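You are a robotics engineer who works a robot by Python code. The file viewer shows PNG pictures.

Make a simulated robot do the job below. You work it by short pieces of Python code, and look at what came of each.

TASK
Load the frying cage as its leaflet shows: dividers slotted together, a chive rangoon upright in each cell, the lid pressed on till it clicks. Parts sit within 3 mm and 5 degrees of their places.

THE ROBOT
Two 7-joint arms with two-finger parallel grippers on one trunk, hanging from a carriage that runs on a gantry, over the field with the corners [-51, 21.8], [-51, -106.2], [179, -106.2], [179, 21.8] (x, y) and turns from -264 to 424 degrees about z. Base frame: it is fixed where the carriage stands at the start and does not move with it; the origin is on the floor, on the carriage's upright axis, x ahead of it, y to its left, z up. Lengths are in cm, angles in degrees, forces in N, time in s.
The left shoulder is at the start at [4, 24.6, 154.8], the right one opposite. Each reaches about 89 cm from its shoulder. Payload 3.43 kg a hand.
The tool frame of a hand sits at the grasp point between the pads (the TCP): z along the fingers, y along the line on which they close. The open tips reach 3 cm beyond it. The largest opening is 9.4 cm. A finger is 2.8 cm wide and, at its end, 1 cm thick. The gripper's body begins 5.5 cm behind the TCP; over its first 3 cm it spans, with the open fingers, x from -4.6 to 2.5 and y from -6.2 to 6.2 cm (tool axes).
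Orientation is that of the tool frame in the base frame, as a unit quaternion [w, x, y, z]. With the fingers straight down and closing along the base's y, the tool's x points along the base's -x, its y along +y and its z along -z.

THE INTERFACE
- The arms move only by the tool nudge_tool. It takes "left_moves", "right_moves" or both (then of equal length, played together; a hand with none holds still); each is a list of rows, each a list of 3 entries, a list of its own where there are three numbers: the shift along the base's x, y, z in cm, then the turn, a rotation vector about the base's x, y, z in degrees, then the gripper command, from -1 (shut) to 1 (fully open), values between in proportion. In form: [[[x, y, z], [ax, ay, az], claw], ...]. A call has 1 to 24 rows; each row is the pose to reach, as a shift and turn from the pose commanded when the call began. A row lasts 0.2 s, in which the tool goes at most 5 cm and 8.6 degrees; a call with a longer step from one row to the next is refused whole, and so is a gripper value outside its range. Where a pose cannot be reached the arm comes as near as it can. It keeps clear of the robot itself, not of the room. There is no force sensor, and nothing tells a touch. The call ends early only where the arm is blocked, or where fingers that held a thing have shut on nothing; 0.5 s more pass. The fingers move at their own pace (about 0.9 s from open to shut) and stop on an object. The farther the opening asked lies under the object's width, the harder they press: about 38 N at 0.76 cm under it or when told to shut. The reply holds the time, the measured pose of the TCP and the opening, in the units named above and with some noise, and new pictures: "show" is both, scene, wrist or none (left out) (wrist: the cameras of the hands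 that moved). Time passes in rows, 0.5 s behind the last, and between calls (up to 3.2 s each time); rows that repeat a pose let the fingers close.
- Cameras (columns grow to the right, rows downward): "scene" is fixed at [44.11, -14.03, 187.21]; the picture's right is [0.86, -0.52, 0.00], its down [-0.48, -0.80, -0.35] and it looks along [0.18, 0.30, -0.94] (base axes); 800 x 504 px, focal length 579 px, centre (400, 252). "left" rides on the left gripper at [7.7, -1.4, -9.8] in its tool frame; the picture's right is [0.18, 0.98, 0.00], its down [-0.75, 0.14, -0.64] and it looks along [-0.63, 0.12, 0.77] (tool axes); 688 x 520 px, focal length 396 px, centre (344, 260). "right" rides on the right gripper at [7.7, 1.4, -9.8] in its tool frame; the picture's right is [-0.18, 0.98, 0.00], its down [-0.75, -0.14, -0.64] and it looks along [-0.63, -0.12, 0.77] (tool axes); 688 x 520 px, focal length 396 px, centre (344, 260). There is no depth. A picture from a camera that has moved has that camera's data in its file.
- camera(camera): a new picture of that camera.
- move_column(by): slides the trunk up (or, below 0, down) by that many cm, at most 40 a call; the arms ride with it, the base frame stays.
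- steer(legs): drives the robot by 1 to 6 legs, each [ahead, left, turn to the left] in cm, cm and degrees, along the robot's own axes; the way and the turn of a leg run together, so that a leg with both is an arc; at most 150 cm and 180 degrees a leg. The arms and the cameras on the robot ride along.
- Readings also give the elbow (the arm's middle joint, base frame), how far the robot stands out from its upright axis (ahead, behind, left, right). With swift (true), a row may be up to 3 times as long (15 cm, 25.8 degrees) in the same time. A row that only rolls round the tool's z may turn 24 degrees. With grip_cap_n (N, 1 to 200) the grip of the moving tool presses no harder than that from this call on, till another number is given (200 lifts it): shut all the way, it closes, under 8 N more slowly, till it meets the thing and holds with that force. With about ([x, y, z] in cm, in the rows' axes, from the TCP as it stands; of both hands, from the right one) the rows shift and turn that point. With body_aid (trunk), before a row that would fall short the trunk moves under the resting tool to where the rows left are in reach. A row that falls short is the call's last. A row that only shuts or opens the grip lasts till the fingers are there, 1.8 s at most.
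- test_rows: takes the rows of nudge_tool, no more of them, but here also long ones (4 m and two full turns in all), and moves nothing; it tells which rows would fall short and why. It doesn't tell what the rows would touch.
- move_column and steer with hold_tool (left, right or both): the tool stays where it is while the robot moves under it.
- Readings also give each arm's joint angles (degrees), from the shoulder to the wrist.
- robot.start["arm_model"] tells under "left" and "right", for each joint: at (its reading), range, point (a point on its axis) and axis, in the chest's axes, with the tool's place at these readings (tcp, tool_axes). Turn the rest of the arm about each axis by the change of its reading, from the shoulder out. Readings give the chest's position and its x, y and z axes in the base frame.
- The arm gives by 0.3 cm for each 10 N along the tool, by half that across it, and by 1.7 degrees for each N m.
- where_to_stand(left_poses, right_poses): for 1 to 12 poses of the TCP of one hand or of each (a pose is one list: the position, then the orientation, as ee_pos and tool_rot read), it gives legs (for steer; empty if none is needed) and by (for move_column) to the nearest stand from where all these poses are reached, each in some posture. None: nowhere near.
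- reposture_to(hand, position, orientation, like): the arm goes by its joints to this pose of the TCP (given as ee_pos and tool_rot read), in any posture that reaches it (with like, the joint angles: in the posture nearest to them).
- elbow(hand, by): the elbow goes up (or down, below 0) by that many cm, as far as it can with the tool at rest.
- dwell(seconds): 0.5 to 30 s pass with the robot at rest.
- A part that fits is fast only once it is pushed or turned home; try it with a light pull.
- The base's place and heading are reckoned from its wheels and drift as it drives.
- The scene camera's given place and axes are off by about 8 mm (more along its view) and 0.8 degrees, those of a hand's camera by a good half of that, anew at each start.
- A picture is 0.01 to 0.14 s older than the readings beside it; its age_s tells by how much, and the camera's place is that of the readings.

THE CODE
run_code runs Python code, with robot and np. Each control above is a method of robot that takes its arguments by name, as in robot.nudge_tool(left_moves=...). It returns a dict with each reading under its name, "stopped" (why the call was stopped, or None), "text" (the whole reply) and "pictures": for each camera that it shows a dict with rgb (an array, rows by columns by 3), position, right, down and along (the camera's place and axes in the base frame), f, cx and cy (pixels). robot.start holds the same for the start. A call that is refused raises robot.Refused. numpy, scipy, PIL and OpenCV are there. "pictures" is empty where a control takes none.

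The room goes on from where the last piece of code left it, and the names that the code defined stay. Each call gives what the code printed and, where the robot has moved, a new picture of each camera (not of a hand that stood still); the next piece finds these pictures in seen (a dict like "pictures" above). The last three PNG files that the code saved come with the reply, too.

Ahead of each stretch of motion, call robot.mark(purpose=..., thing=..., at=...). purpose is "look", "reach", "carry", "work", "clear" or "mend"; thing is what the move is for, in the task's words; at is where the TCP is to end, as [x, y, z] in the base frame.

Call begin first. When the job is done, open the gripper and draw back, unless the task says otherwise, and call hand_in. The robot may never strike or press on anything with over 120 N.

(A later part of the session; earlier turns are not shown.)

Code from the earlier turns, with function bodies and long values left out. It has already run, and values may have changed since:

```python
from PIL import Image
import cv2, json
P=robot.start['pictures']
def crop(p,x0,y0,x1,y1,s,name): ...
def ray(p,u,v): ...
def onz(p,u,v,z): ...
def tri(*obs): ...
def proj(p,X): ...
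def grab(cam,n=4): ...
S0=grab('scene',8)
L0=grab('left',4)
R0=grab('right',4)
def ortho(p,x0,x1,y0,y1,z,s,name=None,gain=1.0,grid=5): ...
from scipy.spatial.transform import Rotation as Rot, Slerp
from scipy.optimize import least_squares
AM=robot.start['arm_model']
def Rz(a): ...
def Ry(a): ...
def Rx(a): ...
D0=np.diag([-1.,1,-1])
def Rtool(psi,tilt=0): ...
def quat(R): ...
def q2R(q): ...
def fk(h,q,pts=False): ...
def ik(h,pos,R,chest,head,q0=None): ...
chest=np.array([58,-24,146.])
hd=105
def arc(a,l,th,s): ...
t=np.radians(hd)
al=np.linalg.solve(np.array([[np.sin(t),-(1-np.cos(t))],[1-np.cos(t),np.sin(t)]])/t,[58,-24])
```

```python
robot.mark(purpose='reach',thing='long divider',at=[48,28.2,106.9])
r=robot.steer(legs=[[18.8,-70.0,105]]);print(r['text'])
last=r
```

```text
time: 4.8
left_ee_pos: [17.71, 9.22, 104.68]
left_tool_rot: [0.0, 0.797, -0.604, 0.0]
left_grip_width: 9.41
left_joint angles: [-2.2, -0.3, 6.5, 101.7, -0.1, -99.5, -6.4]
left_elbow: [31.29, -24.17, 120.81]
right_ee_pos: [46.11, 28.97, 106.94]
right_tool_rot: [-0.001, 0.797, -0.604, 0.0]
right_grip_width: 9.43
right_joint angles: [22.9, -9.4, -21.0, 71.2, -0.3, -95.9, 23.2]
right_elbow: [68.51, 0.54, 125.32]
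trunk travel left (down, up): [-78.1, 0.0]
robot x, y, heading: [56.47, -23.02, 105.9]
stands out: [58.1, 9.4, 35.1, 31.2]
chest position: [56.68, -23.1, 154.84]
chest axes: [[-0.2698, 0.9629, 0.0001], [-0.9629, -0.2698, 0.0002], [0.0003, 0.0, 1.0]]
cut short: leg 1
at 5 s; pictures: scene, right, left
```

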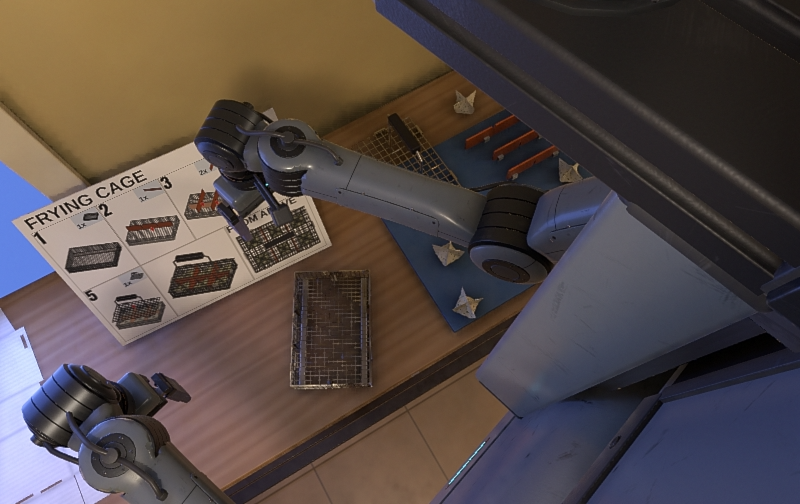

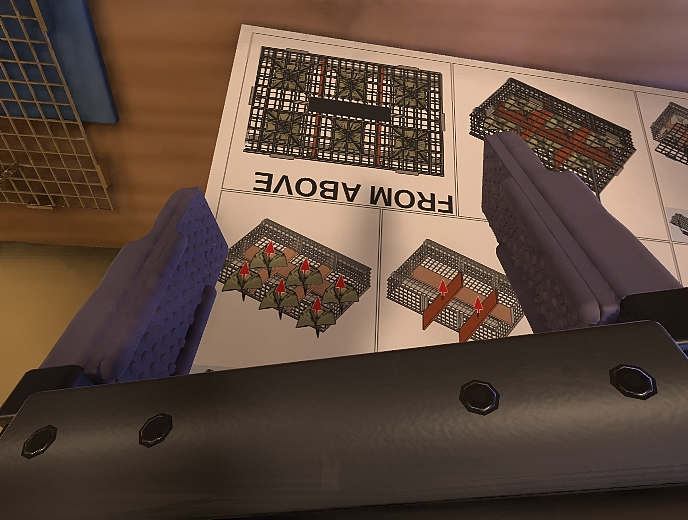

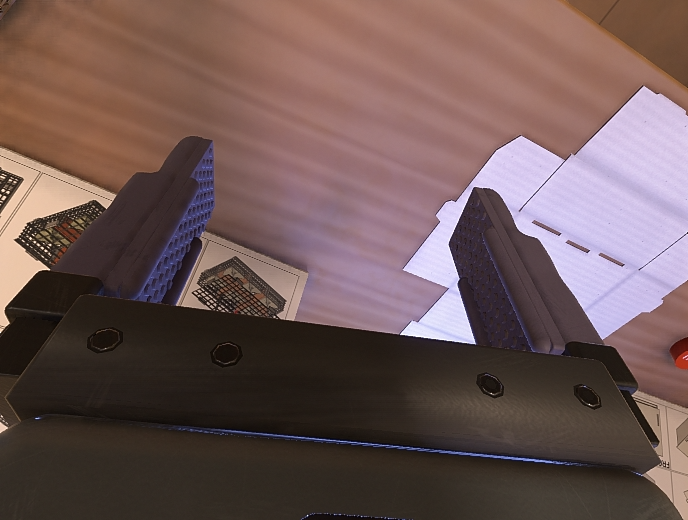

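```python
S1=grab('scene',6); R1=grab('right',4); L1=grab('left',2)
def planeview(p,o,ex,ey,w,h,s,name=None,gain=1.0):
    a=np.arange(w[0],w[1],1/s);b=np.arange(h[1],h[0],-1/s);A,B=np.meshgrid(a,b)
    X=np.array(o)+A[...,None]*np.array(ex)+B[...,None]*np.array(ey)
    uv=proj(p,X).astype(np.float32)-0.5
    im=np.clip(cv2.remap(np.asarray(p['rgb'],np.float32),uv[...,0],uv[...,1],cv2.INTER_CUBIC)*gain,0,255).astype(np.uint8)
    if name: Image.fromarray(im).save(name)
    return im
ex=Rz(-2.5)[:,0];ey=Rz(-2.5)@np.array([0,np.cos(np.radians(60)),np.sin(np.radians(60))])
planeview(S1,[53.7,27.7,82.4],ex,ey,(-47,1),(-1,32),28,'a.png',1.4)
planeview(R1,[53.7,27.7,82.4],ex,ey,(-20,4),(-1,14),60,'b.png',1.4)
planeview(R1,[53.7,27.7,82.4],ex,ey,(-24,4),(11,28),50,'c.png',1.4)
print(tri((S1,331.7,245.5),(R1,242,24.5)))
print(onz(R1,242,24.5,82.4),onz(R1,117,124,82.3),onz(S0,361.5,186,82.3))
```

```text
(array([53.56, 26.94, 84.46]), [0.07, 0.07])
[53.93 27.28 82.4 ] [65.49 35.99 82.3 ] [65.19 36.07 82.3 ]
at 5 s; pictures: a.png, b.png, c.png
```

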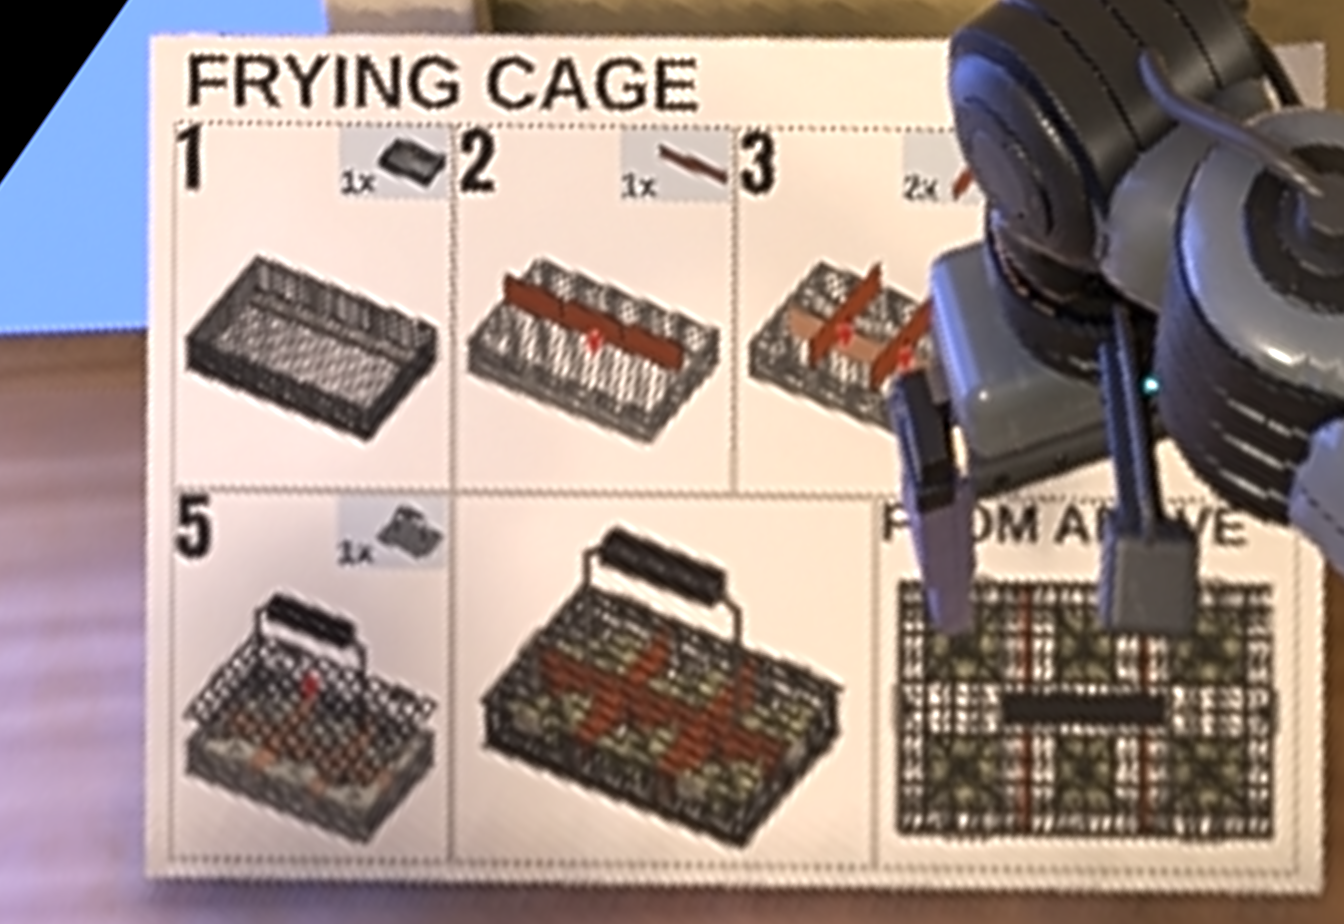

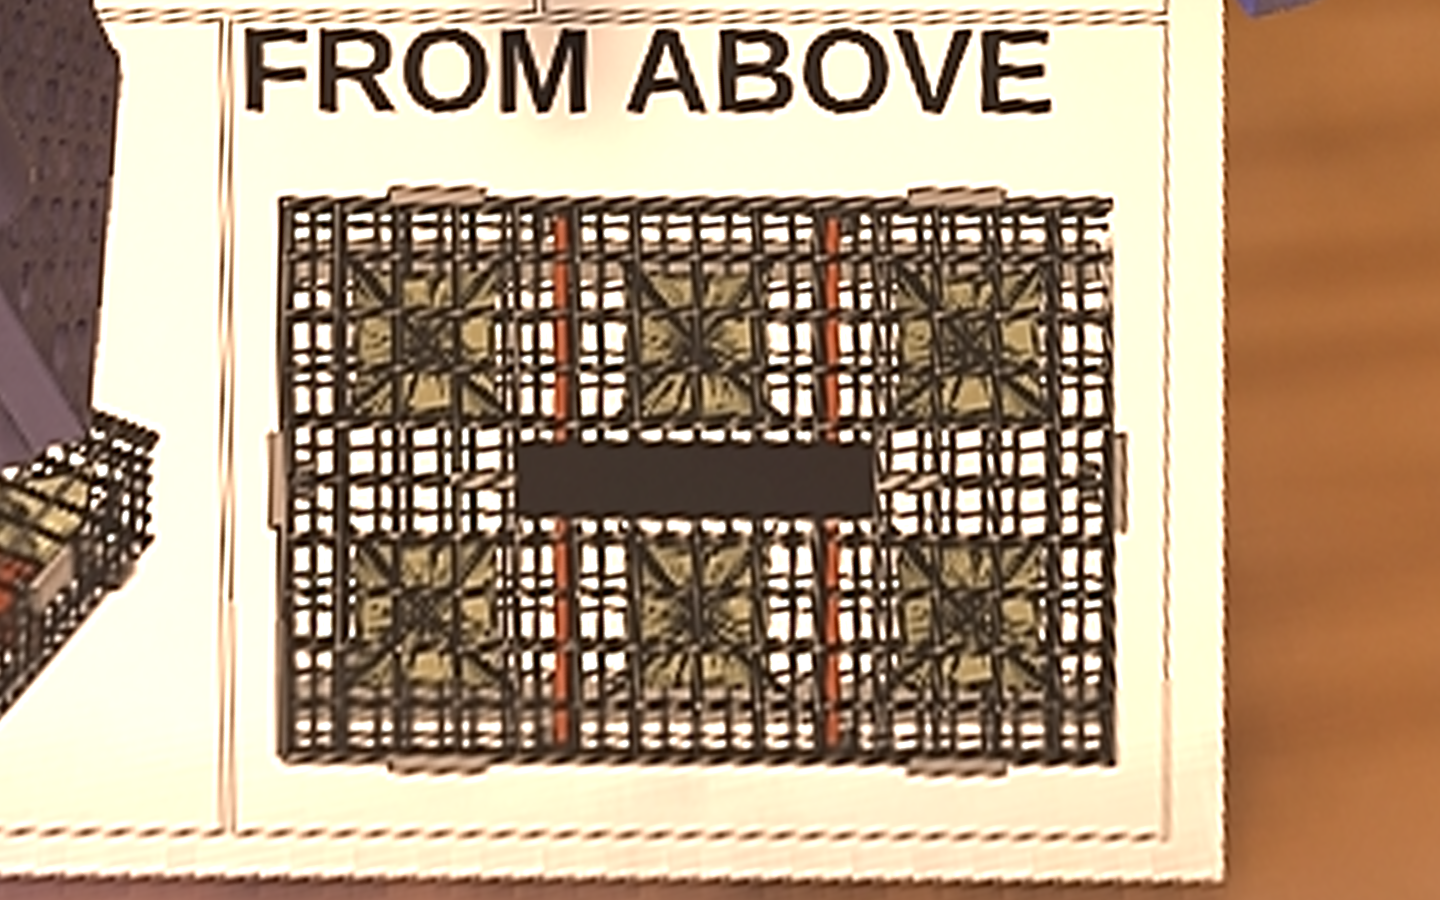

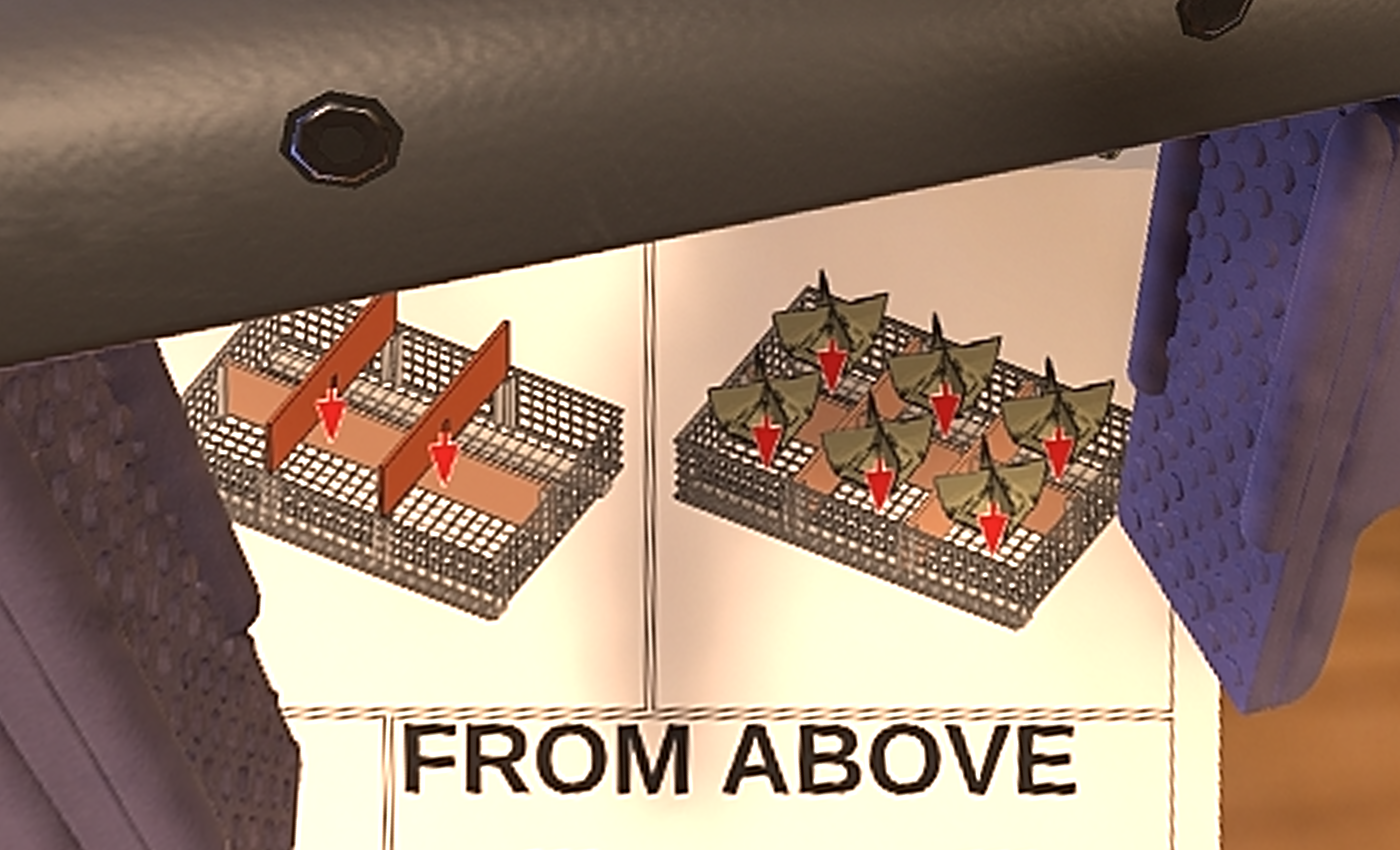

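```python
def meas(r,h): return np.array(r[h+'_ee_pos'],float),q2R(r[h+'_tool_rot'])
def fkbase(r,h):
    p,R=fk(h,r[h+'_joint angles']);C=np.array(r['chest axes']).T
    return C@p+np.array(r['chest position']),C@R
def ypr(R):
    return Rot.from_matrix(R@D0).as_euler('ZYX',degrees=True)
CMD={}
for h in ('left','right'):
    print(meas(last,h)[0],ypr(meas(last,h)[1]),fkbase(last,h)[0],ypr(fkbase(last,h)[1]))
    CMD[h]=[meas(last,h)[0],Rtool(105.7),1.0]
def g2c(w): return float(np.clip(w/9.4*2-1,-1,1))
def rv(R): return np.degrees(Rot.from_matrix(R).as_rotvec())
def plan(h,pts,R1_,n=None,claw=None,vmax=4.2,wmax=7.8,rs=(0,1),cs=(0,1),blend=3.0,ease=True):
    """smooth path from the commanded pose through pts (corners rounded); returns absolute poses"""
    p0,R0_,c0=CMD[h]; W=[np.array(p0,float)]+[np.array(p,float) for p in pts]
    D=[W[0]]
    for i in range(1,len(W)-1):
        a,b,c=W[i-1],W[i],W[i+1];la,lc=np.linalg.norm(a-b),np.linalg.norm(c-b)
        bl=blend[i-1] if hasattr(blend,'__len__') else blend
        b1,b2=(bl if hasattr(bl,'__len__') else (bl,bl))
        A=b+(a-b)/la*min(b1,la*(1 if i==1 else .5));C=b+(c-b)/lc*min(b2,lc*(1 if i==len(W)-2 else .5))
        for t in np.linspace(0,1,15): D.append((1-t)**2*A+2*t*(1-t)*b+t*t*C)
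    D.append(W[-1]);D=np.array(D);S=np.r_[0,np.cumsum(np.linalg.norm(np.diff(D,axis=0),axis=1)+1e-9)]
    w=rv(R1_@R0_.T);c1=c0 if claw is None else claw
    def build(n):
        t=np.arange(1,n+1)/n
        if ease and n>2:
            tt=np.linspace(0,1,201);k=min(.4,2.5/n);v=np.minimum(1,np.minimum(tt,1-tt)/k+.08);ss=np.r_[0,np.cumsum((v[1:]+v[:-1])/2)];s=np.interp(t,tt,ss/ss[-1])
        else: s=t
        out=[]
        for si in s:
            p=np.array([np.interp(si*S[-1],S,D[:,k]) for k in range(3)])
            u=np.clip((si-rs[0])/(rs[1]-rs[0]),0,1);g=np.clip((si-cs[0])/(cs[1]-cs[0]),0,1)
            out.append((p,Rot.from_rotvec(np.radians(w*u)).as_matrix()@R0_,c0+(c1-c0)*g))
        return out
    if n: return build(n)
    for n in range(1,60):
        o=build(n);pp=[(p0,R0_,c0)]+o
        if all(np.linalg.norm(a[0]-b[0])<=vmax and np.linalg.norm(rv(a[1]@b[1].T))<=wmax for a,b in zip(pp,pp[1:])): return o
def rows(h,poses):
    p0,R0_,c0=CMD[h]
    return [[[round(float(x),4) for x in p-p0],[round(float(x),4) for x in rv(R@R0_.T)],round(float(c),4)] for p,R,c in poses]
def test(**kw): print(robot.test_rows(**{h+'_moves':rows(h,v) for h,v in kw.items()})['text'])
LOG=[]
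def report(r,hs=('right',)):
    for h in hs:
        p,R=meas(r,h);pf,Rf=fkbase(r,h)
        print(h,'cmd',CMD[h][0],ypr(CMD[h][1]),'| meas',p,ypr(R),'| fk',pf,ypr(Rf),'| w',r[h+'_grip_width'],'q',r[h+'_joint angles'])
    print('t',r['time'],'chest',r['chest position'],'stopped',r['stopped'],[l for l in r['text'].split('\n') if l.split(':')[0] not in robot.start])
def go(right=None,left=None,**kw):
    global last
    a={}
    if right is not None: a['right_moves']=rows('right',right)
    if left is not None: a['left_moves']=rows('left',left)
    r=robot.nudge_tool(**a,**kw)
    if right is not None: CMD['right']=list(right[-1])
    if left is not None: CMD['left']=list(left[-1])
    last=r;LOG.append((r,{h:list(CMD[h]) for h in CMD}))
    report(r,[h for h,v in (('right',right),('left',left)) if v is not None]);return r
chest=np.array([56.68,-23.1,154.8])
for tilt in (30,35,40):
  for z in (108,111):
    q,e,el=ik('left',[20.9,5.9,z],Rtool(15,tilt),chest,105.65,[-5,0,6,105,-70,-105,-20]);print(tilt,z,q.round(),round(e,2),el)
    q,e,el=ik('left',[20.9,5.9,z],Rtool(15,tilt),chest,105.65,[-5,30,-20,105,70,-105,-120]);print(tilt,z,q.round(),round(e,2),el)
pr=plan('right',[[97.9,32.3,110]],Rtool(180));pl=plan('left',[[20.9,5.9,111]],Rtool(15,35),n=len(pr));print(len(pr))
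test(right=pr,left=pl)
```

```text
[ 17.71   9.22 104.68] [105.69   0.     0.  ] [ 17.62   9.27 104.75] [105.65   0.    -0.02]
[ 46.11  28.97 106.94] [105.69  -0.07  -0.09] [ 46.06  28.95 106.94] [105.66   0.03   0.02]
30 108 [   3.  -21.   32.  106.   14. -113. -134.] 1.17 [ 40.88 -18.66 122.8 ]
30 108 [   3.  -21.   32.  106.   14. -113. -134.] 1.17 [ 40.88 -18.66 122.8 ]
30 111 [   2.  -21.   29.  111.   15. -113. -133.] 2.99 [ 41.25 -19.46 122.73]
30 111 [   2.  -21.   29.  111.   15. -113. -133.] 2.99 [ 41.26 -19.46 122.73]
35 108 [  7.  46. -15.  96. -82. -10.  11.] 0.0 [  7.52 -26.4  131.08]
35 108 [   5.  -21.   33.  104.   21. -113. -142.] 2.54 [ 40.63 -17.95 122.9 ]
35 111 [  9.  50. -17. 101. -82.  -7.  16.] 0.0 [  5.9  -26.48 132.87]
35 111 [   3.  -21.   29.  108.   22. -113. -139.] 4.35 [ 41.05 -18.84 122.8 ]
40 108 [  6.  45. -14.  93. -82.  -5.   7.] 0.0 [  7.82 -26.66 130.78]
40 108 [   7.  -21.   35.  100.   26. -113. -147.] 4.01 [ 40.25 -16.93 123.07]
40 111 [  7.  49. -14.  98. -82.  -2.  13.] 0.0 [  6.34 -26.92 132.37]
40 111 [   5.  -21.   31.  105.   28. -113. -145.] 5.83 [ 40.74 -17.96 122.92]
15
left hand would fall short: row 12, 13, 14, 15 (row 12: the arm would meet the robot's body; short by 0.7 cm and 8.0 degrees; another posture of the arm reaches the last pose; with body_aid the robot looks for a place from which the rows are in reach)
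at 5 s; pictures: scene
```

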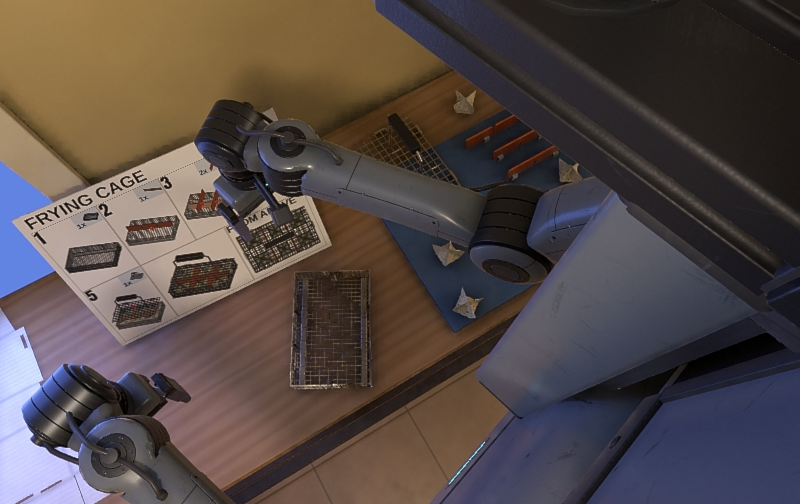

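```python
n=len(pr)
def lpath(pos,psi,tilt,mode):
    out=[];p0=CMD['left'][0]
    for i in range(1,n+1):
        s=i/n;u=min(1,s*2.2) if mode else s
        ax=Rz(psi)@np.array([0,-1,0.])
        R=Rot.from_rotvec(ax*np.radians(tilt*u)).as_matrix()@Rtool(105.7+(psi-105.7)*s)
        out.append((p0+(np.array(pos)-p0)*s,R,1.0))
    return out
for psi,tilt,z,mode in [(15,35,111,1),(15,35,108,1),(30,35,109,1),(0,35,109,1),(15,28,108,0),(35,32,108,0)]:
    pos=np.array([46,12.6,z])-26*Rz(psi)[:,0]
    print(psi,tilt,z,mode);test(left=lpath(pos,psi,tilt,mode))
```

```text
15 35 111 1
left hand would fall short: row 7, 8, 9, 10, 11, 12, 13, 14, 15 (row 7: the arm would meet the robot's body; short by 0.7 cm and 10.0 degrees; another posture of the arm reaches the last pose; with body_aid the robot looks for a place from which the rows are in reach)
15 35 108 1
left hand would fall short: row 7, 8, 9, 10, 11, 12, 13, 14, 15 (row 7: the arm would meet the robot's body; short by 0.4 cm and 6.0 degrees; another posture of the arm reaches the last pose; with body_aid the robot looks for a place from which the rows are in reach)
30 35 109 1
left hand would fall short: row 7, 8, 9, 10, 11, 12, 13, 14, 15 (row 7: the arm would meet the robot's body; short by 0.7 cm and 5.0 degrees; another posture of the arm reaches the last pose; with body_aid the robot looks for a place from which the rows are in reach)
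0 35 109 1
left hand would fall short: row 6, 7, 8, 9, 10, 11, 12, 13, 14, 15 (row 6: joint 6 at its end (1 is at the shoulder); short by 0.2 cm and 5.0 degrees; another posture of the arm reaches the last pose; with body_aid the robot looks for a place from which the rows are in reach)
15 28 108 0
left hand would fall short: row 15 (row 15: the arm would meet the robot's body; short by 0.4 cm and 6.0 degrees; another posture of the arm reaches the last pose; with body_aid the robot looks for a place from which the rows are in reach)
35 32 108 0
left hand would fall short: row 11, 15 (row 11: the arm would meet the robot's body; short by 0.4 cm and 2.0 degrees; another posture of the arm reaches the last pose; with body_aid the robot looks for a place from which the rows are in reach)
at 5 s; pictures: scene
```

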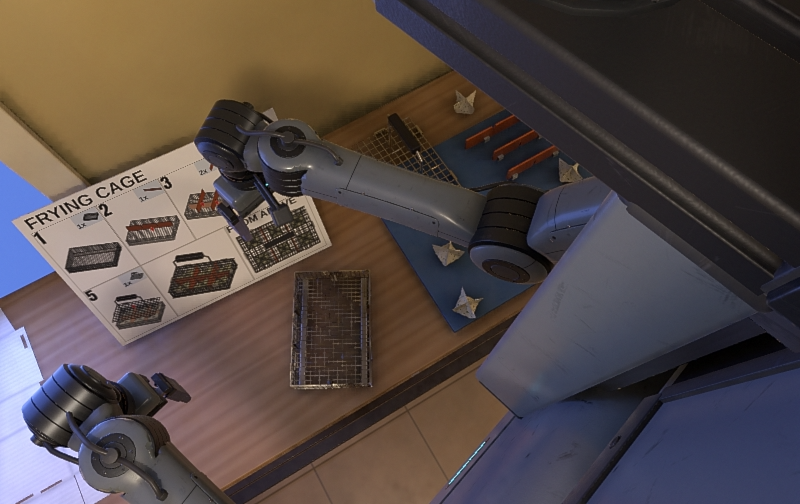

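```python
VIEWS={}
def snap(name,h='right',n=3):
    p=grab(h,n);p['cmd']=(CMD[h][0].copy(),CMD[h][1].copy());p['meas']=meas(last,h);p['fk']=fkbase(last,h);p['w']=last[h+'_grip_width'];p['hand']=h;VIEWS[name]=p;return p
snap('R1')
robot.mark(purpose='reach',thing='long divider',at=[97.9,32.3,110])
r=go(right=plan('right',[[97.9,32.3,110]],Rtool(180),claw=g2c(4.0)))
snap('R2');
```

```text
right cmd [ 97.9  32.3 110. ] [180.   0.   0.] | meas [ 60.81  29.85 107.52] [127.02  -0.26  -0.  ] | fk [ 60.86  29.9  107.62] [127.02  -0.3   -0.15] | w 7.71 q [15.8, -8.6, 9.1, 84.5, -51.3, -103.7, 22.5]
t 7.1 chest [56.72, -23.1, 154.88] stopped None ["right hand out of reach, approached as far as the arm can: row 5 (row 5: the arm would meet the robot's body; short by 1.0 cm and 1.0 degrees)", "right joints allow a turn about the tool's z of: [240.0, 0.0]"]
at 7 s; pictures: scene, right
```

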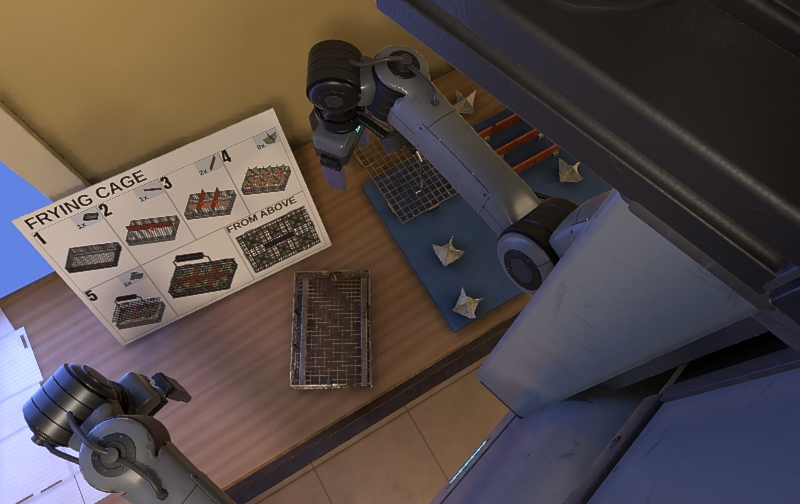

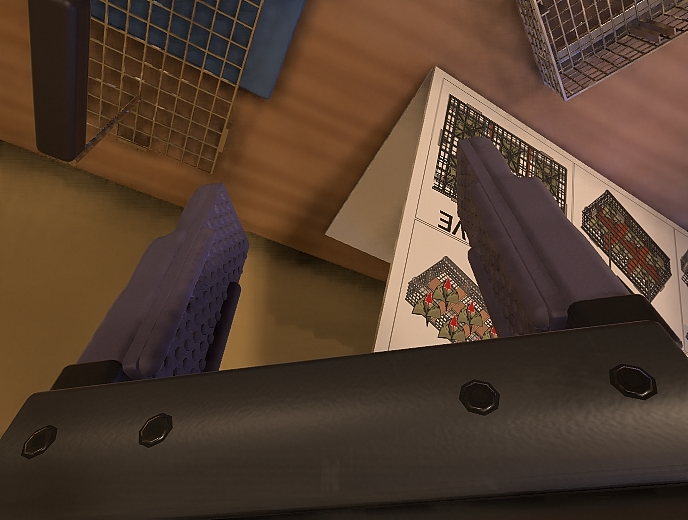

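```python
print(last['text'])
def resync(h):
    p,R=fkbase(last,h);pm,Rm=meas(last,h);CMD[h][0]=(p+pm)/2;CMD[h][1]=Rot.from_matrix([R,Rm]).mean().as_matrix()
resync('right');CMD['right'][2]=g2c(7.7)
VIEWS['R2']['cmd']=(CMD['right'][0].copy(),CMD['right'][1].copy())
for name,pts,psi,kw in [('same',[[97.9,32.3,110]],180,{}),('low',[[97.9,32.3,104]],180,{}),('noturn',[[97.9,32.3,107.5]],127,{}),('psi0',[[97.9,32.3,108]],0,{}),('late',[[97.9,32.3,108]],180,dict(rs=(.4,1))),('dip',[[70,30,103],[97.9,32.3,106]],180,{})]:
    pp=plan('right',pts,Rtool(psi),claw=g2c(4.0),**kw);print(name,len(pp));test(right=pp)
p0=CMD['right'][0]
for d in ([0,0,3],[0,0,-3],[3,0,0],[-3,0,0],[0,3,0],[0,-3,0]):
    print(d);test(right=[(p0+np.array(d),Rtool(127),.6)])
for ps in (135,119):
    print(ps);test(right=[(p0,Rtool(ps),.6)])
```

```text
time: 7.1
left_ee_pos: [17.58, 9.19, 104.76]
left_tool_rot: [0.0, 0.796, -0.605, -0.001]
left_grip_width: 9.41
left_joint angles: [-2.2, -0.3, 6.5, 101.7, -0.1, -99.4, -6.4]
left_elbow: [31.33, -24.57, 120.78]
right_ee_pos: [60.81, 29.85, 107.52]
right_tool_rot: [-0.001, 0.895, -0.446, -0.002]
right_grip_width: 7.71
right_joint angles: [15.8, -8.6, 9.1, 84.5, -51.3, -103.7, 22.5]
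right_elbow: [71.51, -1.89, 123.23]
right hand out of reach, approached as far as the arm can: row 5 (row 5: the arm would meet the robot's body; short by 1.0 cm and 1.0 degrees)
right joints allow a turn about the tool's z of: [240.0, 0.0]
trunk travel left (down, up): [-78.1, 0.0]
robot x, y, heading: [56.48, -23.02, 105.9]
stands out: [55.3, 9.4, 35.1, 31.2]
chest position: [56.72, -23.1, 154.88]
chest axes: [[-0.2697, 0.9629, 0.0], [-0.9629, -0.2697, -0.0001], [-0.0001, 0.0, 1.0]]
same 11
right hand would fall short: row 1, 2, 3, 4, 5, 6, 7, 8, 9, 10, 11 (row 1: the arm would meet the robot's body; short by 1.2 cm and 2.0 degrees; another posture of the arm reaches the last pose; with body_aid the robot looks for a place from which the rows are in reach)
low 12
right hand would fall short: row 1, 2, 3, 4, 5, 6, 7, 8, 9, 10, 11, 12 (row 1: the arm would meet the robot's body; short by 1.1 cm and 2.0 degrees; another posture of the arm reaches the last pose; with body_aid the robot looks for a place from which the rows are in reach)
noturn 11
right hand would fall short: row 1, 2, 3, 4, 5, 6, 7, 8, 9, 10, 11 (row 1: the arm would meet the robot's body; short by 1.2 cm and 0.0 degrees; another posture of the arm reaches the last pose; with body_aid the robot looks for a place from which the rows are in reach)
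psi0 19
every row is in reach
late 14
right hand would fall short: row 1, 2, 3, 4, 5, 6, 7, 8, 9, 10, 11, 12, 13, 14 (row 1: the arm would meet the robot's body; short by 0.9 cm and 0.0 degrees; another posture of the arm reaches the last pose; with body_aid the robot looks for a place from which the rows are in reach)
dip 12
right hand would fall short: row 1, 2 (row 1: the arm would meet the robot's body; short by 0.9 cm and 1.0 degrees; another posture of the arm reaches the last pose; with body_aid the robot looks for a place from which the rows are in reach)
[0, 0, 3]
right hand would fall short: row 1 (row 1: the arm would meet the robot's body; short by 3.1 cm and 0.0 degrees; another posture of the arm reaches the last pose; with body_aid the robot looks for a place from which the rows are in reach)
[0, 0, -3]
every row is in reach
[3, 0, 0]
right hand would fall short: row 1 (row 1: the arm would meet the robot's body; short by 3.0 cm and 0.0 degrees; another posture of the arm reaches the last pose; with body_aid the robot looks for a place from which the rows are in reach)
[-3, 0, 0]
every row is in reach
[0, 3, 0]
every row is in reach
[0, -3, 0]
right hand would fall short: row 1 (row 1: the arm would meet the robot's body; short by 3.0 cm and 0.0 degrees; another posture of the arm reaches the last pose; with body_aid the robot looks for a place from which the rows are in reach)
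135
right hand would fall short: row 1 (row 1: the arm would meet the robot's body; short by 0.1 cm and 8.0 degrees; another posture of the arm reaches the last pose; with body_aid the robot looks for a place from which the rows are in reach)
119
every row is in reach
at 7 s; pictures: scene
```

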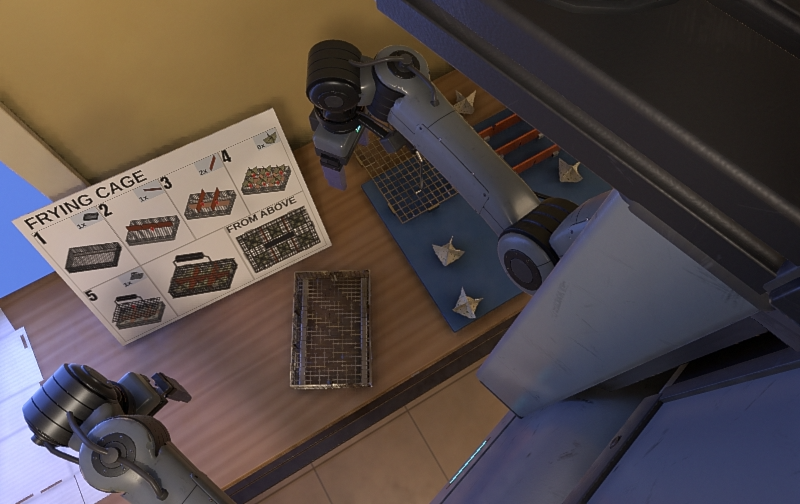

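```python
def go(right=None,left=None,check=True,**kw):
    global last
    a={}
    if right is not None: a['right_moves']=rows('right',right)
    if left is not None: a['left_moves']=rows('left',left)
    if check:
        for k,v in a.items():
            t=robot.test_rows(**{k:v})['text']
            if 'every row is in reach' not in t: raise RuntimeError(t)
    r=robot.nudge_tool(**a,**kw)
    if right is not None: CMD['right']=list(right[-1])
    if left is not None: CMD['left']=list(left[-1])
    last=r;LOG.append((r,{h:list(CMD[h]) for h in CMD}))
    report(r,[h for h,v in (('right',right),('left',left)) if v is not None])
    if r['stopped'] or 'out of reach' in r['text']: raise RuntimeError('ended early')
    return r
robot.mark(purpose='reach',thing='long divider',at=[97.7,32.3,108])
r=go(right=plan('right',[[97.7,32.3,108]],Rtool(0),claw=g2c(4.0)))
snap('R3');
```

```text
right cmd [ 97.7  32.3 108. ] [0. 0. 0.] | meas [ 97.87  32.16 108.29] [0.   0.46 0.  ] | fk [ 97.81  32.19 108.39] [0.04 0.5  0.04] | w 3.92 q [13.5, 9.3, 38.8, 85.2, -4.4, -101.7, 70.2]
t 11.6 chest [56.72, -23.1, 154.88] stopped None ["right joints allow a turn about the tool's z of: [160.0, -80.0]"]
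at 12 s; pictures: scene, right
```

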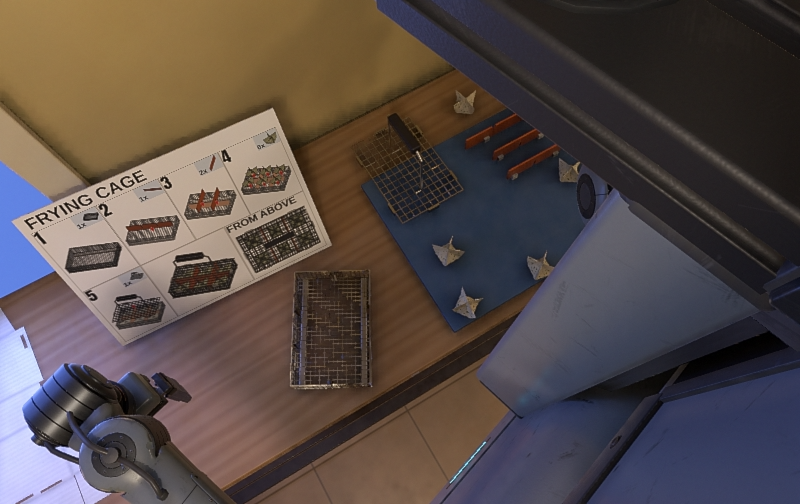

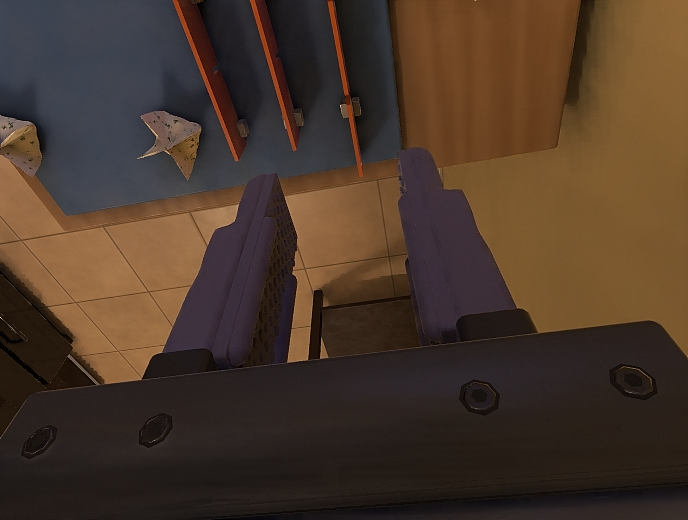

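```python
def zoom(p,x0,y0,x1,y1,s,name=None,gam=0.7,step=10,lines=None,pts=None):
    im=np.asarray(p['rgb'],np.float32)
    M=np.array([[s,0,-x0*s+(s-1)/2],[0,s,-y0*s+(s-1)/2]],np.float32)
    z=cv2.warpAffine(im,M,(int((x1-x0)*s),int((y1-y0)*s)),flags=cv2.INTER_CUBIC)
    z=(np.clip(z/255,0,1)**gam*255).astype(np.uint8)
    if step:
        for x in range(int(np.ceil(x0/step)*step),int(x1),step):
            cv2.putText(z,str(x),(int((x-x0)*s)+1,10),0,0.36,(255,255,0),1)
            for y in range(int(np.ceil(y0/step)*step),int(y1),step): cv2.drawMarker(z,(int((x-x0)*s),int((y-y0)*s)),(0,255,0),0,3,1)
        for y in range(int(np.ceil(y0/step)*step),int(y1),step): cv2.putText(z,str(y),(0,int((y-y0)*s)-1),0,0.36,(255,255,0),1)
    for L in (lines or []):
        q=((np.asarray(L)-[x0,y0])*s*16).astype(np.int32);cv2.polylines(z,[q],False,(0,255,255),1,cv2.LINE_AA,4)
    for q in (pts if pts is not None else []):
        cv2.drawMarker(z,tuple(int(v) for v in (np.asarray(q)-[x0,y0])*s),(255,0,255),1,9,1)
    if name: Image.fromarray(z).save(name)
    return z
def tile(ims,name,nc):
    h=max(i.shape[0] for i in ims);w=max(i.shape[1] for i in ims);nr=-(-len(ims)//nc);o=np.zeros((nr*h,nc*w,3),np.uint8)
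    for k,i in enumerate(ims): o[(k//nc)*h:(k//nc)*h+i.shape[0],(k%nc)*w:(k%nc)*w+i.shape[1]]=i
    Image.fromarray(o).save(name)
V=VIEWS
tile([zoom(V['R1'],110,170,240,310,5),zoom(V['R1'],470,120,600,260,5),zoom(V['R3'],190,160,320,300,5),zoom(V['R3'],380,130,510,270,5)],'a.png',2)
zoom(V['R3'],120,0,420,200,5,'b.png',step=20)
zoom(V['R2'],500,0,688,120,7,'c.png')
```

```text
at 12 s; pictures: a.png, b.png, c.png
```

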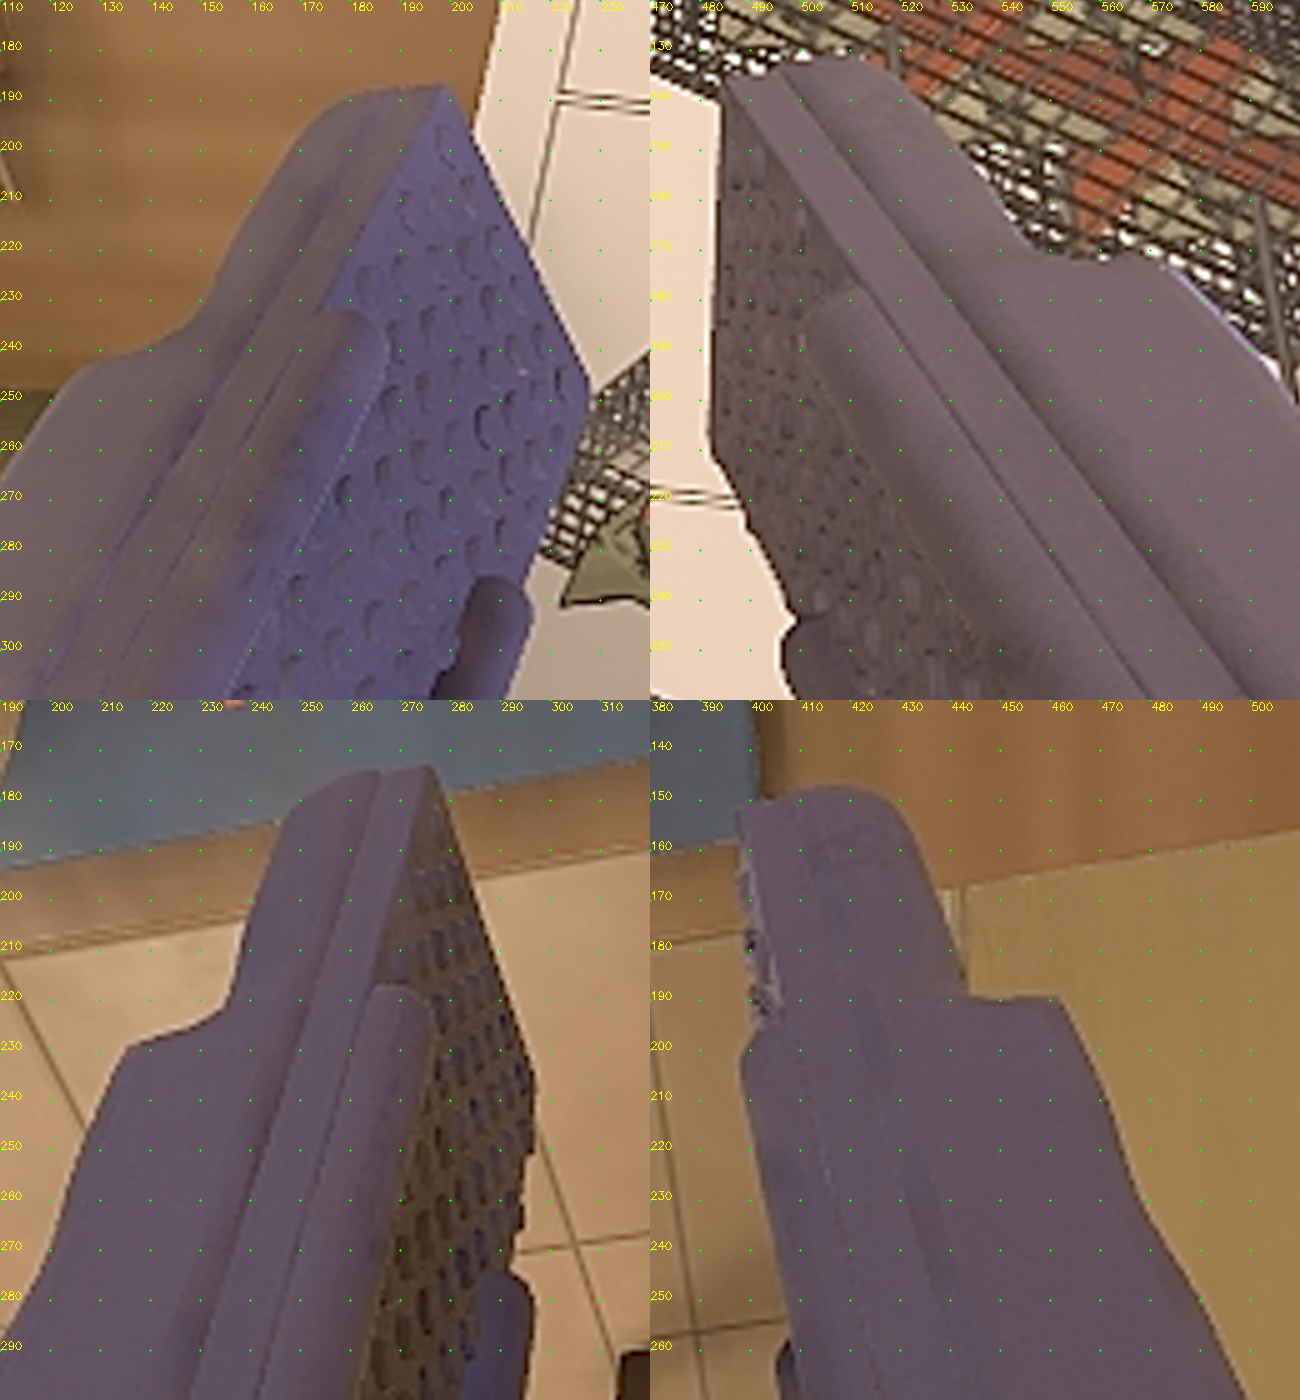

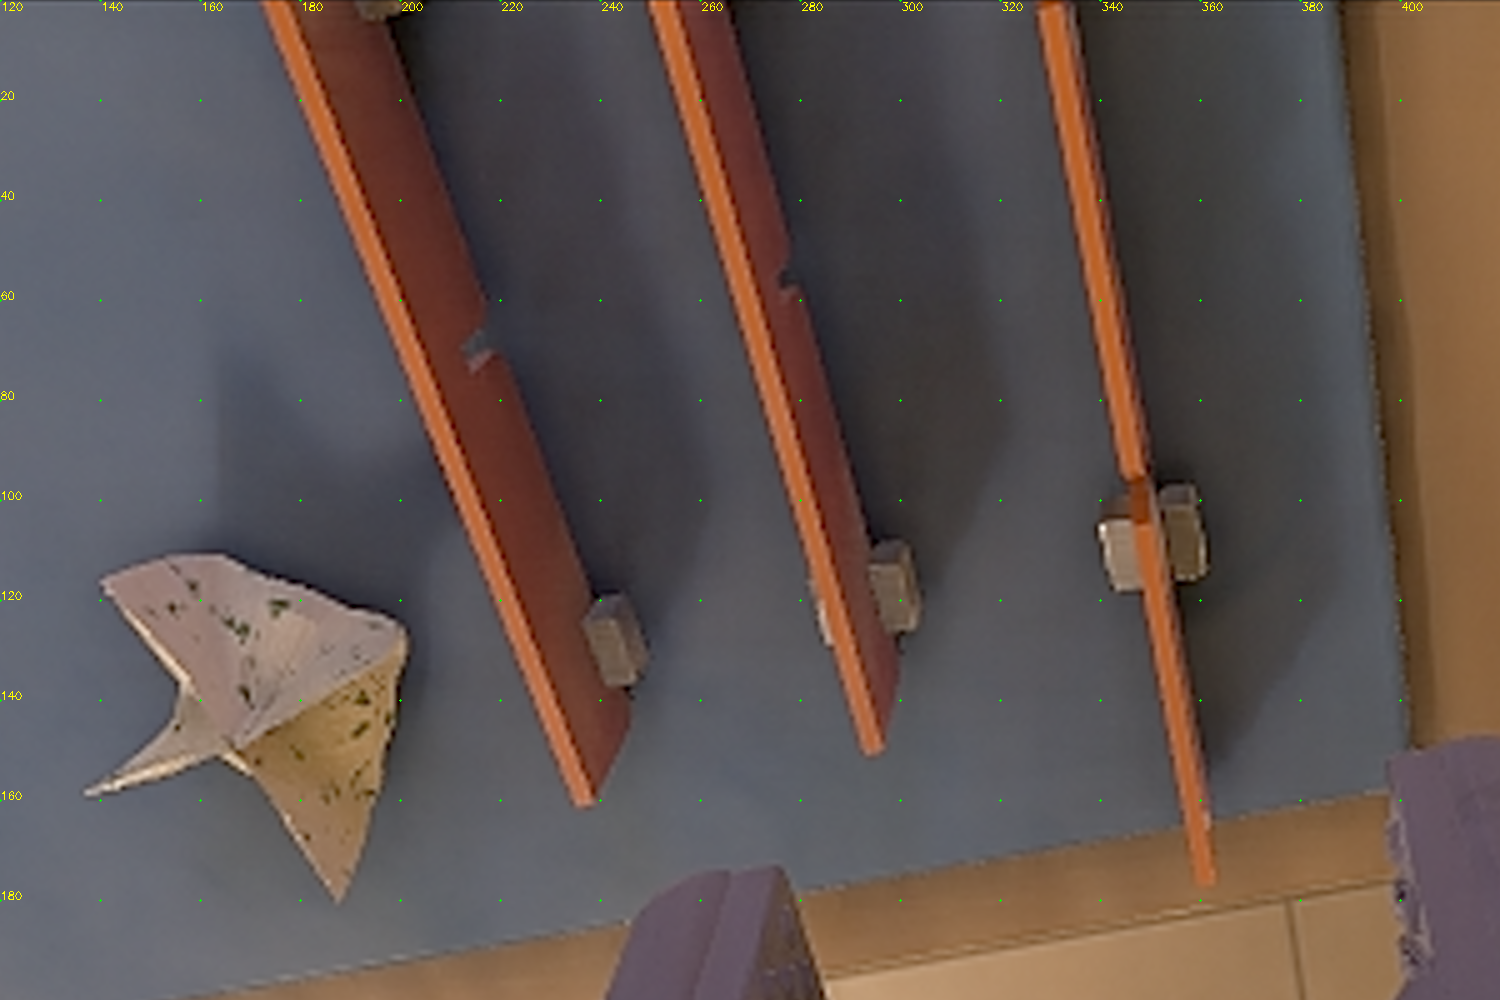

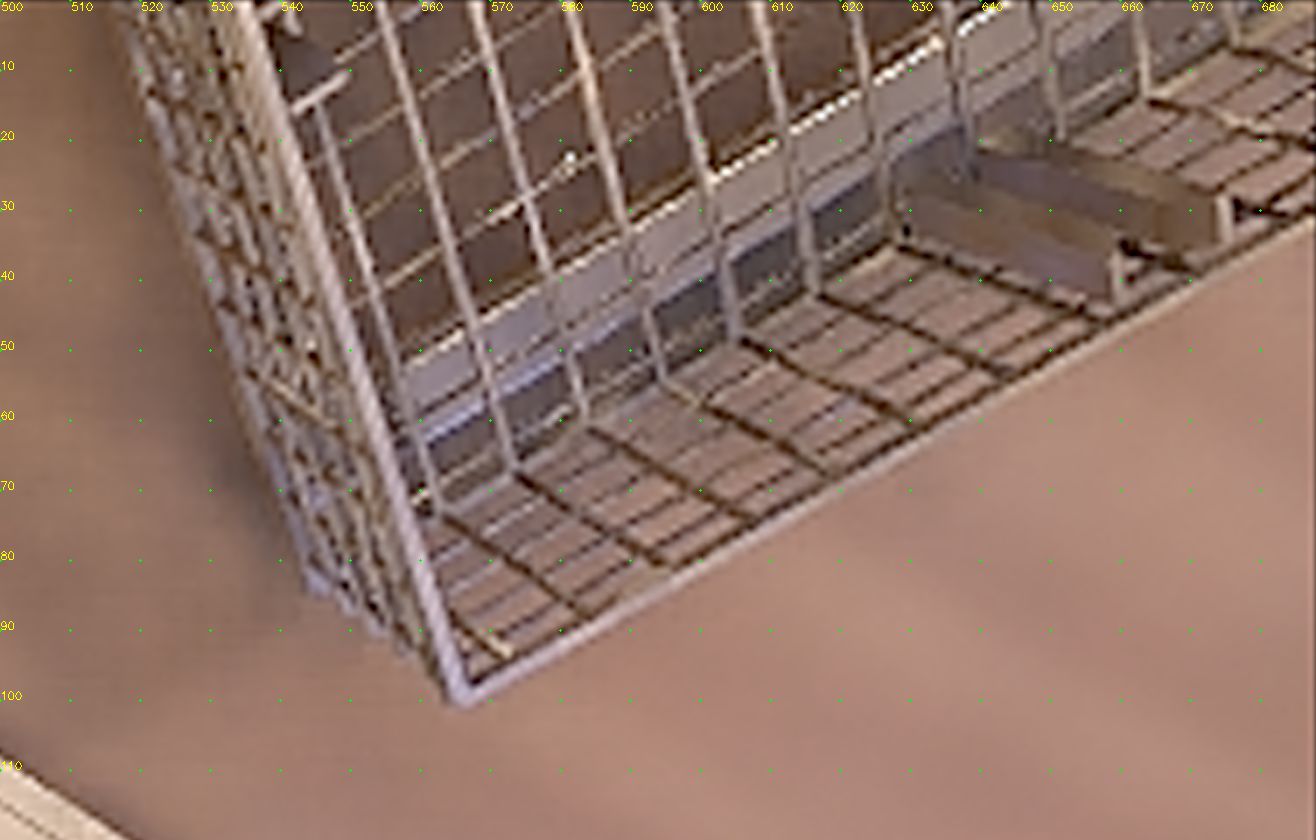

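```python
def camnom(h):
    sg=1 if h=='right' else -1
    al=np.array([-0.6312,-0.1176*sg,0.7666]);al/=np.linalg.norm(al);ri=np.array([-0.1833*sg,0.983,0]);ri-=al*(ri@al);ri/=np.linalg.norm(ri)
    return np.array([7.7,1.43*sg,-9.8]),np.stack([ri,np.cross(al,ri),al],1)
def mkcam(pos,Rc,rgb=None,f=395.9,cx=344.,cy=260.): return dict(position=np.array(pos),right=Rc[:,0],down=Rc[:,1],along=Rc[:,2],f=f,cx=cx,cy=cy,rgb=rgb)
def rvm(w): return Rot.from_rotvec(np.radians(w)).as_matrix()
def toolcam(x,h='right',rgb=None):
    t,Rc=camnom(h);return mkcam(t+x[:3],rvm(x[3:6])@Rc,rgb)
for k in ('R1','R2','R3'):
    p=V[k];t,R=p['fk'];print(k,R.T@(p['position']-t),(R.T@p['along']).tolist(),p['meas'][0]-t)
FO=[((1,-4.715),(199.5,186.7)),((-1,-4.715),(228.3,246.5)),((1,4.715),(484.3,136.3)),((-1,4.715),(482,211.5)),((1,-1.96),(276.3,173)),((-1,-1.96),(297.5,236.5)),((1,1.96),(397,151.5))]
c=toolcam(np.zeros(6))
for (sx,y),uv in FO: print(proj(c,[1.4*sx,y,3]),uv,onz(c,*uv,3))
def fres(x):
    c=toolcam(x);return np.r_[np.concatenate([(proj(c,[x[6]*sx,y+np.sign(y)*x[7],3])-uv)/.6 for (sx,y),uv in FO]),x[:3]/.3,x[3:6]/.3,(x[6]-1.4)/.1,x[7]/.1]
s=least_squares(fres,np.r_[np.zeros(6),1.4,0]);print(s.x,s.fun,np.sqrt(np.diag(np.linalg.inv(s.jac.T@s.jac))))
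HE={'right':s.x[:6].copy(),'left':np.zeros(6)}
def wcam(p,x=None,pose=None):
    h=p['hand'];x=HE[h] if x is None else x;t,R=p['fk'] if pose is None else pose;tc,Rc=camnom(h)
    return mkcam(t+R@(tc+x[:3]),R@rvm(x[3:6])@Rc,p['rgb'])
print('leaflet corner',tri((wcam(V['R1']),242,24.5),(wcam(V['R2']),437,66)))
print('mat corner',tri((wcam(V['R1']),117,124),(wcam(V['R2']),269,98)))
for z in (85,85.5,86): print(onz(wcam(V['R3']),361,177,z),onz(wcam(V['R3']),347.5,100,z),onz(wcam(V['R3']),330,1,z),onz(wcam(V['R3']),294.5,151,z),onz(wcam(V['R3']),237,161,z))
```

```text
R1 [ 7.76  1.49 -9.75] [-0.630915320752453, -0.11855772717083095, 0.7666651970259171] [0.05 0.02 0.  ]
R2 [ 7.74  1.55 -9.64] [-0.6312976267657568, -0.11723429908617365, 0.7665704297660646] [-0.05 -0.05 -0.1 ]
R3 [ 7.65  1.29 -9.81] [-0.6308689843257888, -0.11804752637410476, 0.7667590718798054] [ 0.06 -0.03 -0.1 ]
[210.67 188.87] (199.5, 186.7) [ 1.56 -5.08  3.  ]
[237.62 247.91] (228.3, 246.5) [-1.26 -5.06  3.  ]
[473.46 143.85] (484.3, 136.3) [1.6  5.07 3.  ]
[471.77 212.45] (482, 211.5) [-1.43  5.1   3.  ]
[283.2  176.45] (276.3, 173) [ 1.58 -2.16  3.  ]
[302.66 238.06] (297.5, 236.5) [-1.29 -2.14  3.  ]
[392.29 157.75] (397, 151.5) [1.6  2.14 3.  ]
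[-0.54 -0.    0.71  0.31 -0.    0.01  1.38  0.08] [-0.15 -1.67  0.72  1.62  0.37  1.34 -1.   -2.68 -0.13 -0.66 -0.29  1.28
  0.46  0.79 -1.82 -0.02  2.38  1.05 -0.01  0.02 -0.22  0.79] [0.07 0.06 0.08 0.22 0.28 0.14 0.01 0.02]
leaflet corner (array([53.78, 27.79, 82.59]), [0.01, 0.01])
mat corner (array([64.92, 36.11, 82.82]), [0.04, 0.04])
[107.75  31.81  85.  ] [100.84  31.81  85.  ] [94.06 31.8  85.  ] [104.24  26.52  85.  ] [104.23  21.27  85.  ]
[107.48  31.84  85.5 ] [100.68  31.84  85.5 ] [94.01 31.82 85.5 ] [104.04  26.63  85.5 ] [104.03  21.45  85.5 ]
[107.22  31.87  86.  ] [100.53  31.86  86.  ] [93.96 31.85 86.  ] [103.83  26.74  86.  ] [103.82  21.64  86.  ]
at 12 s; pictures: none, as the robot has not moved
```

```python
robot.mark(purpose='reach',thing='long divider',at=[97.8,32.2,98.3])
last=robot.move_column(by=-10)
for h in CMD: CMD[h][0]=CMD[h][0]+[0,0,-10]
report(last,['right','left'])
snap('R4');
zoom(V['R4'],100,0,420,260,4.5,'b.png',step=20)
```

```text
right cmd [97.7 32.3 98. ] [0. 0. 0.] | meas [97.8  32.25 98.5 ] [0.11 0.46 0.  ] | fk [97.85 32.2  98.38] [0.07 0.5  0.09] | w 3.92 q [13.8, 9.1, 39.6, 85.1, -7.1, -101.7, 72.1]
left cmd [17.71  9.22 94.68] [105.7   0.    0. ] | meas [17.55  9.28 94.64] [105.53  -0.09   0.07] | fk [17.73  9.22 94.74] [105.65   0.01  -0.04] | w 9.41 q [-2.2, -0.3, 6.5, 101.7, -0.1, -99.5, -6.4]
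t 13.3 chest [56.78, -23.16, 144.84] stopped None []
at 13 s; pictures: scene, right, left, b.png
```

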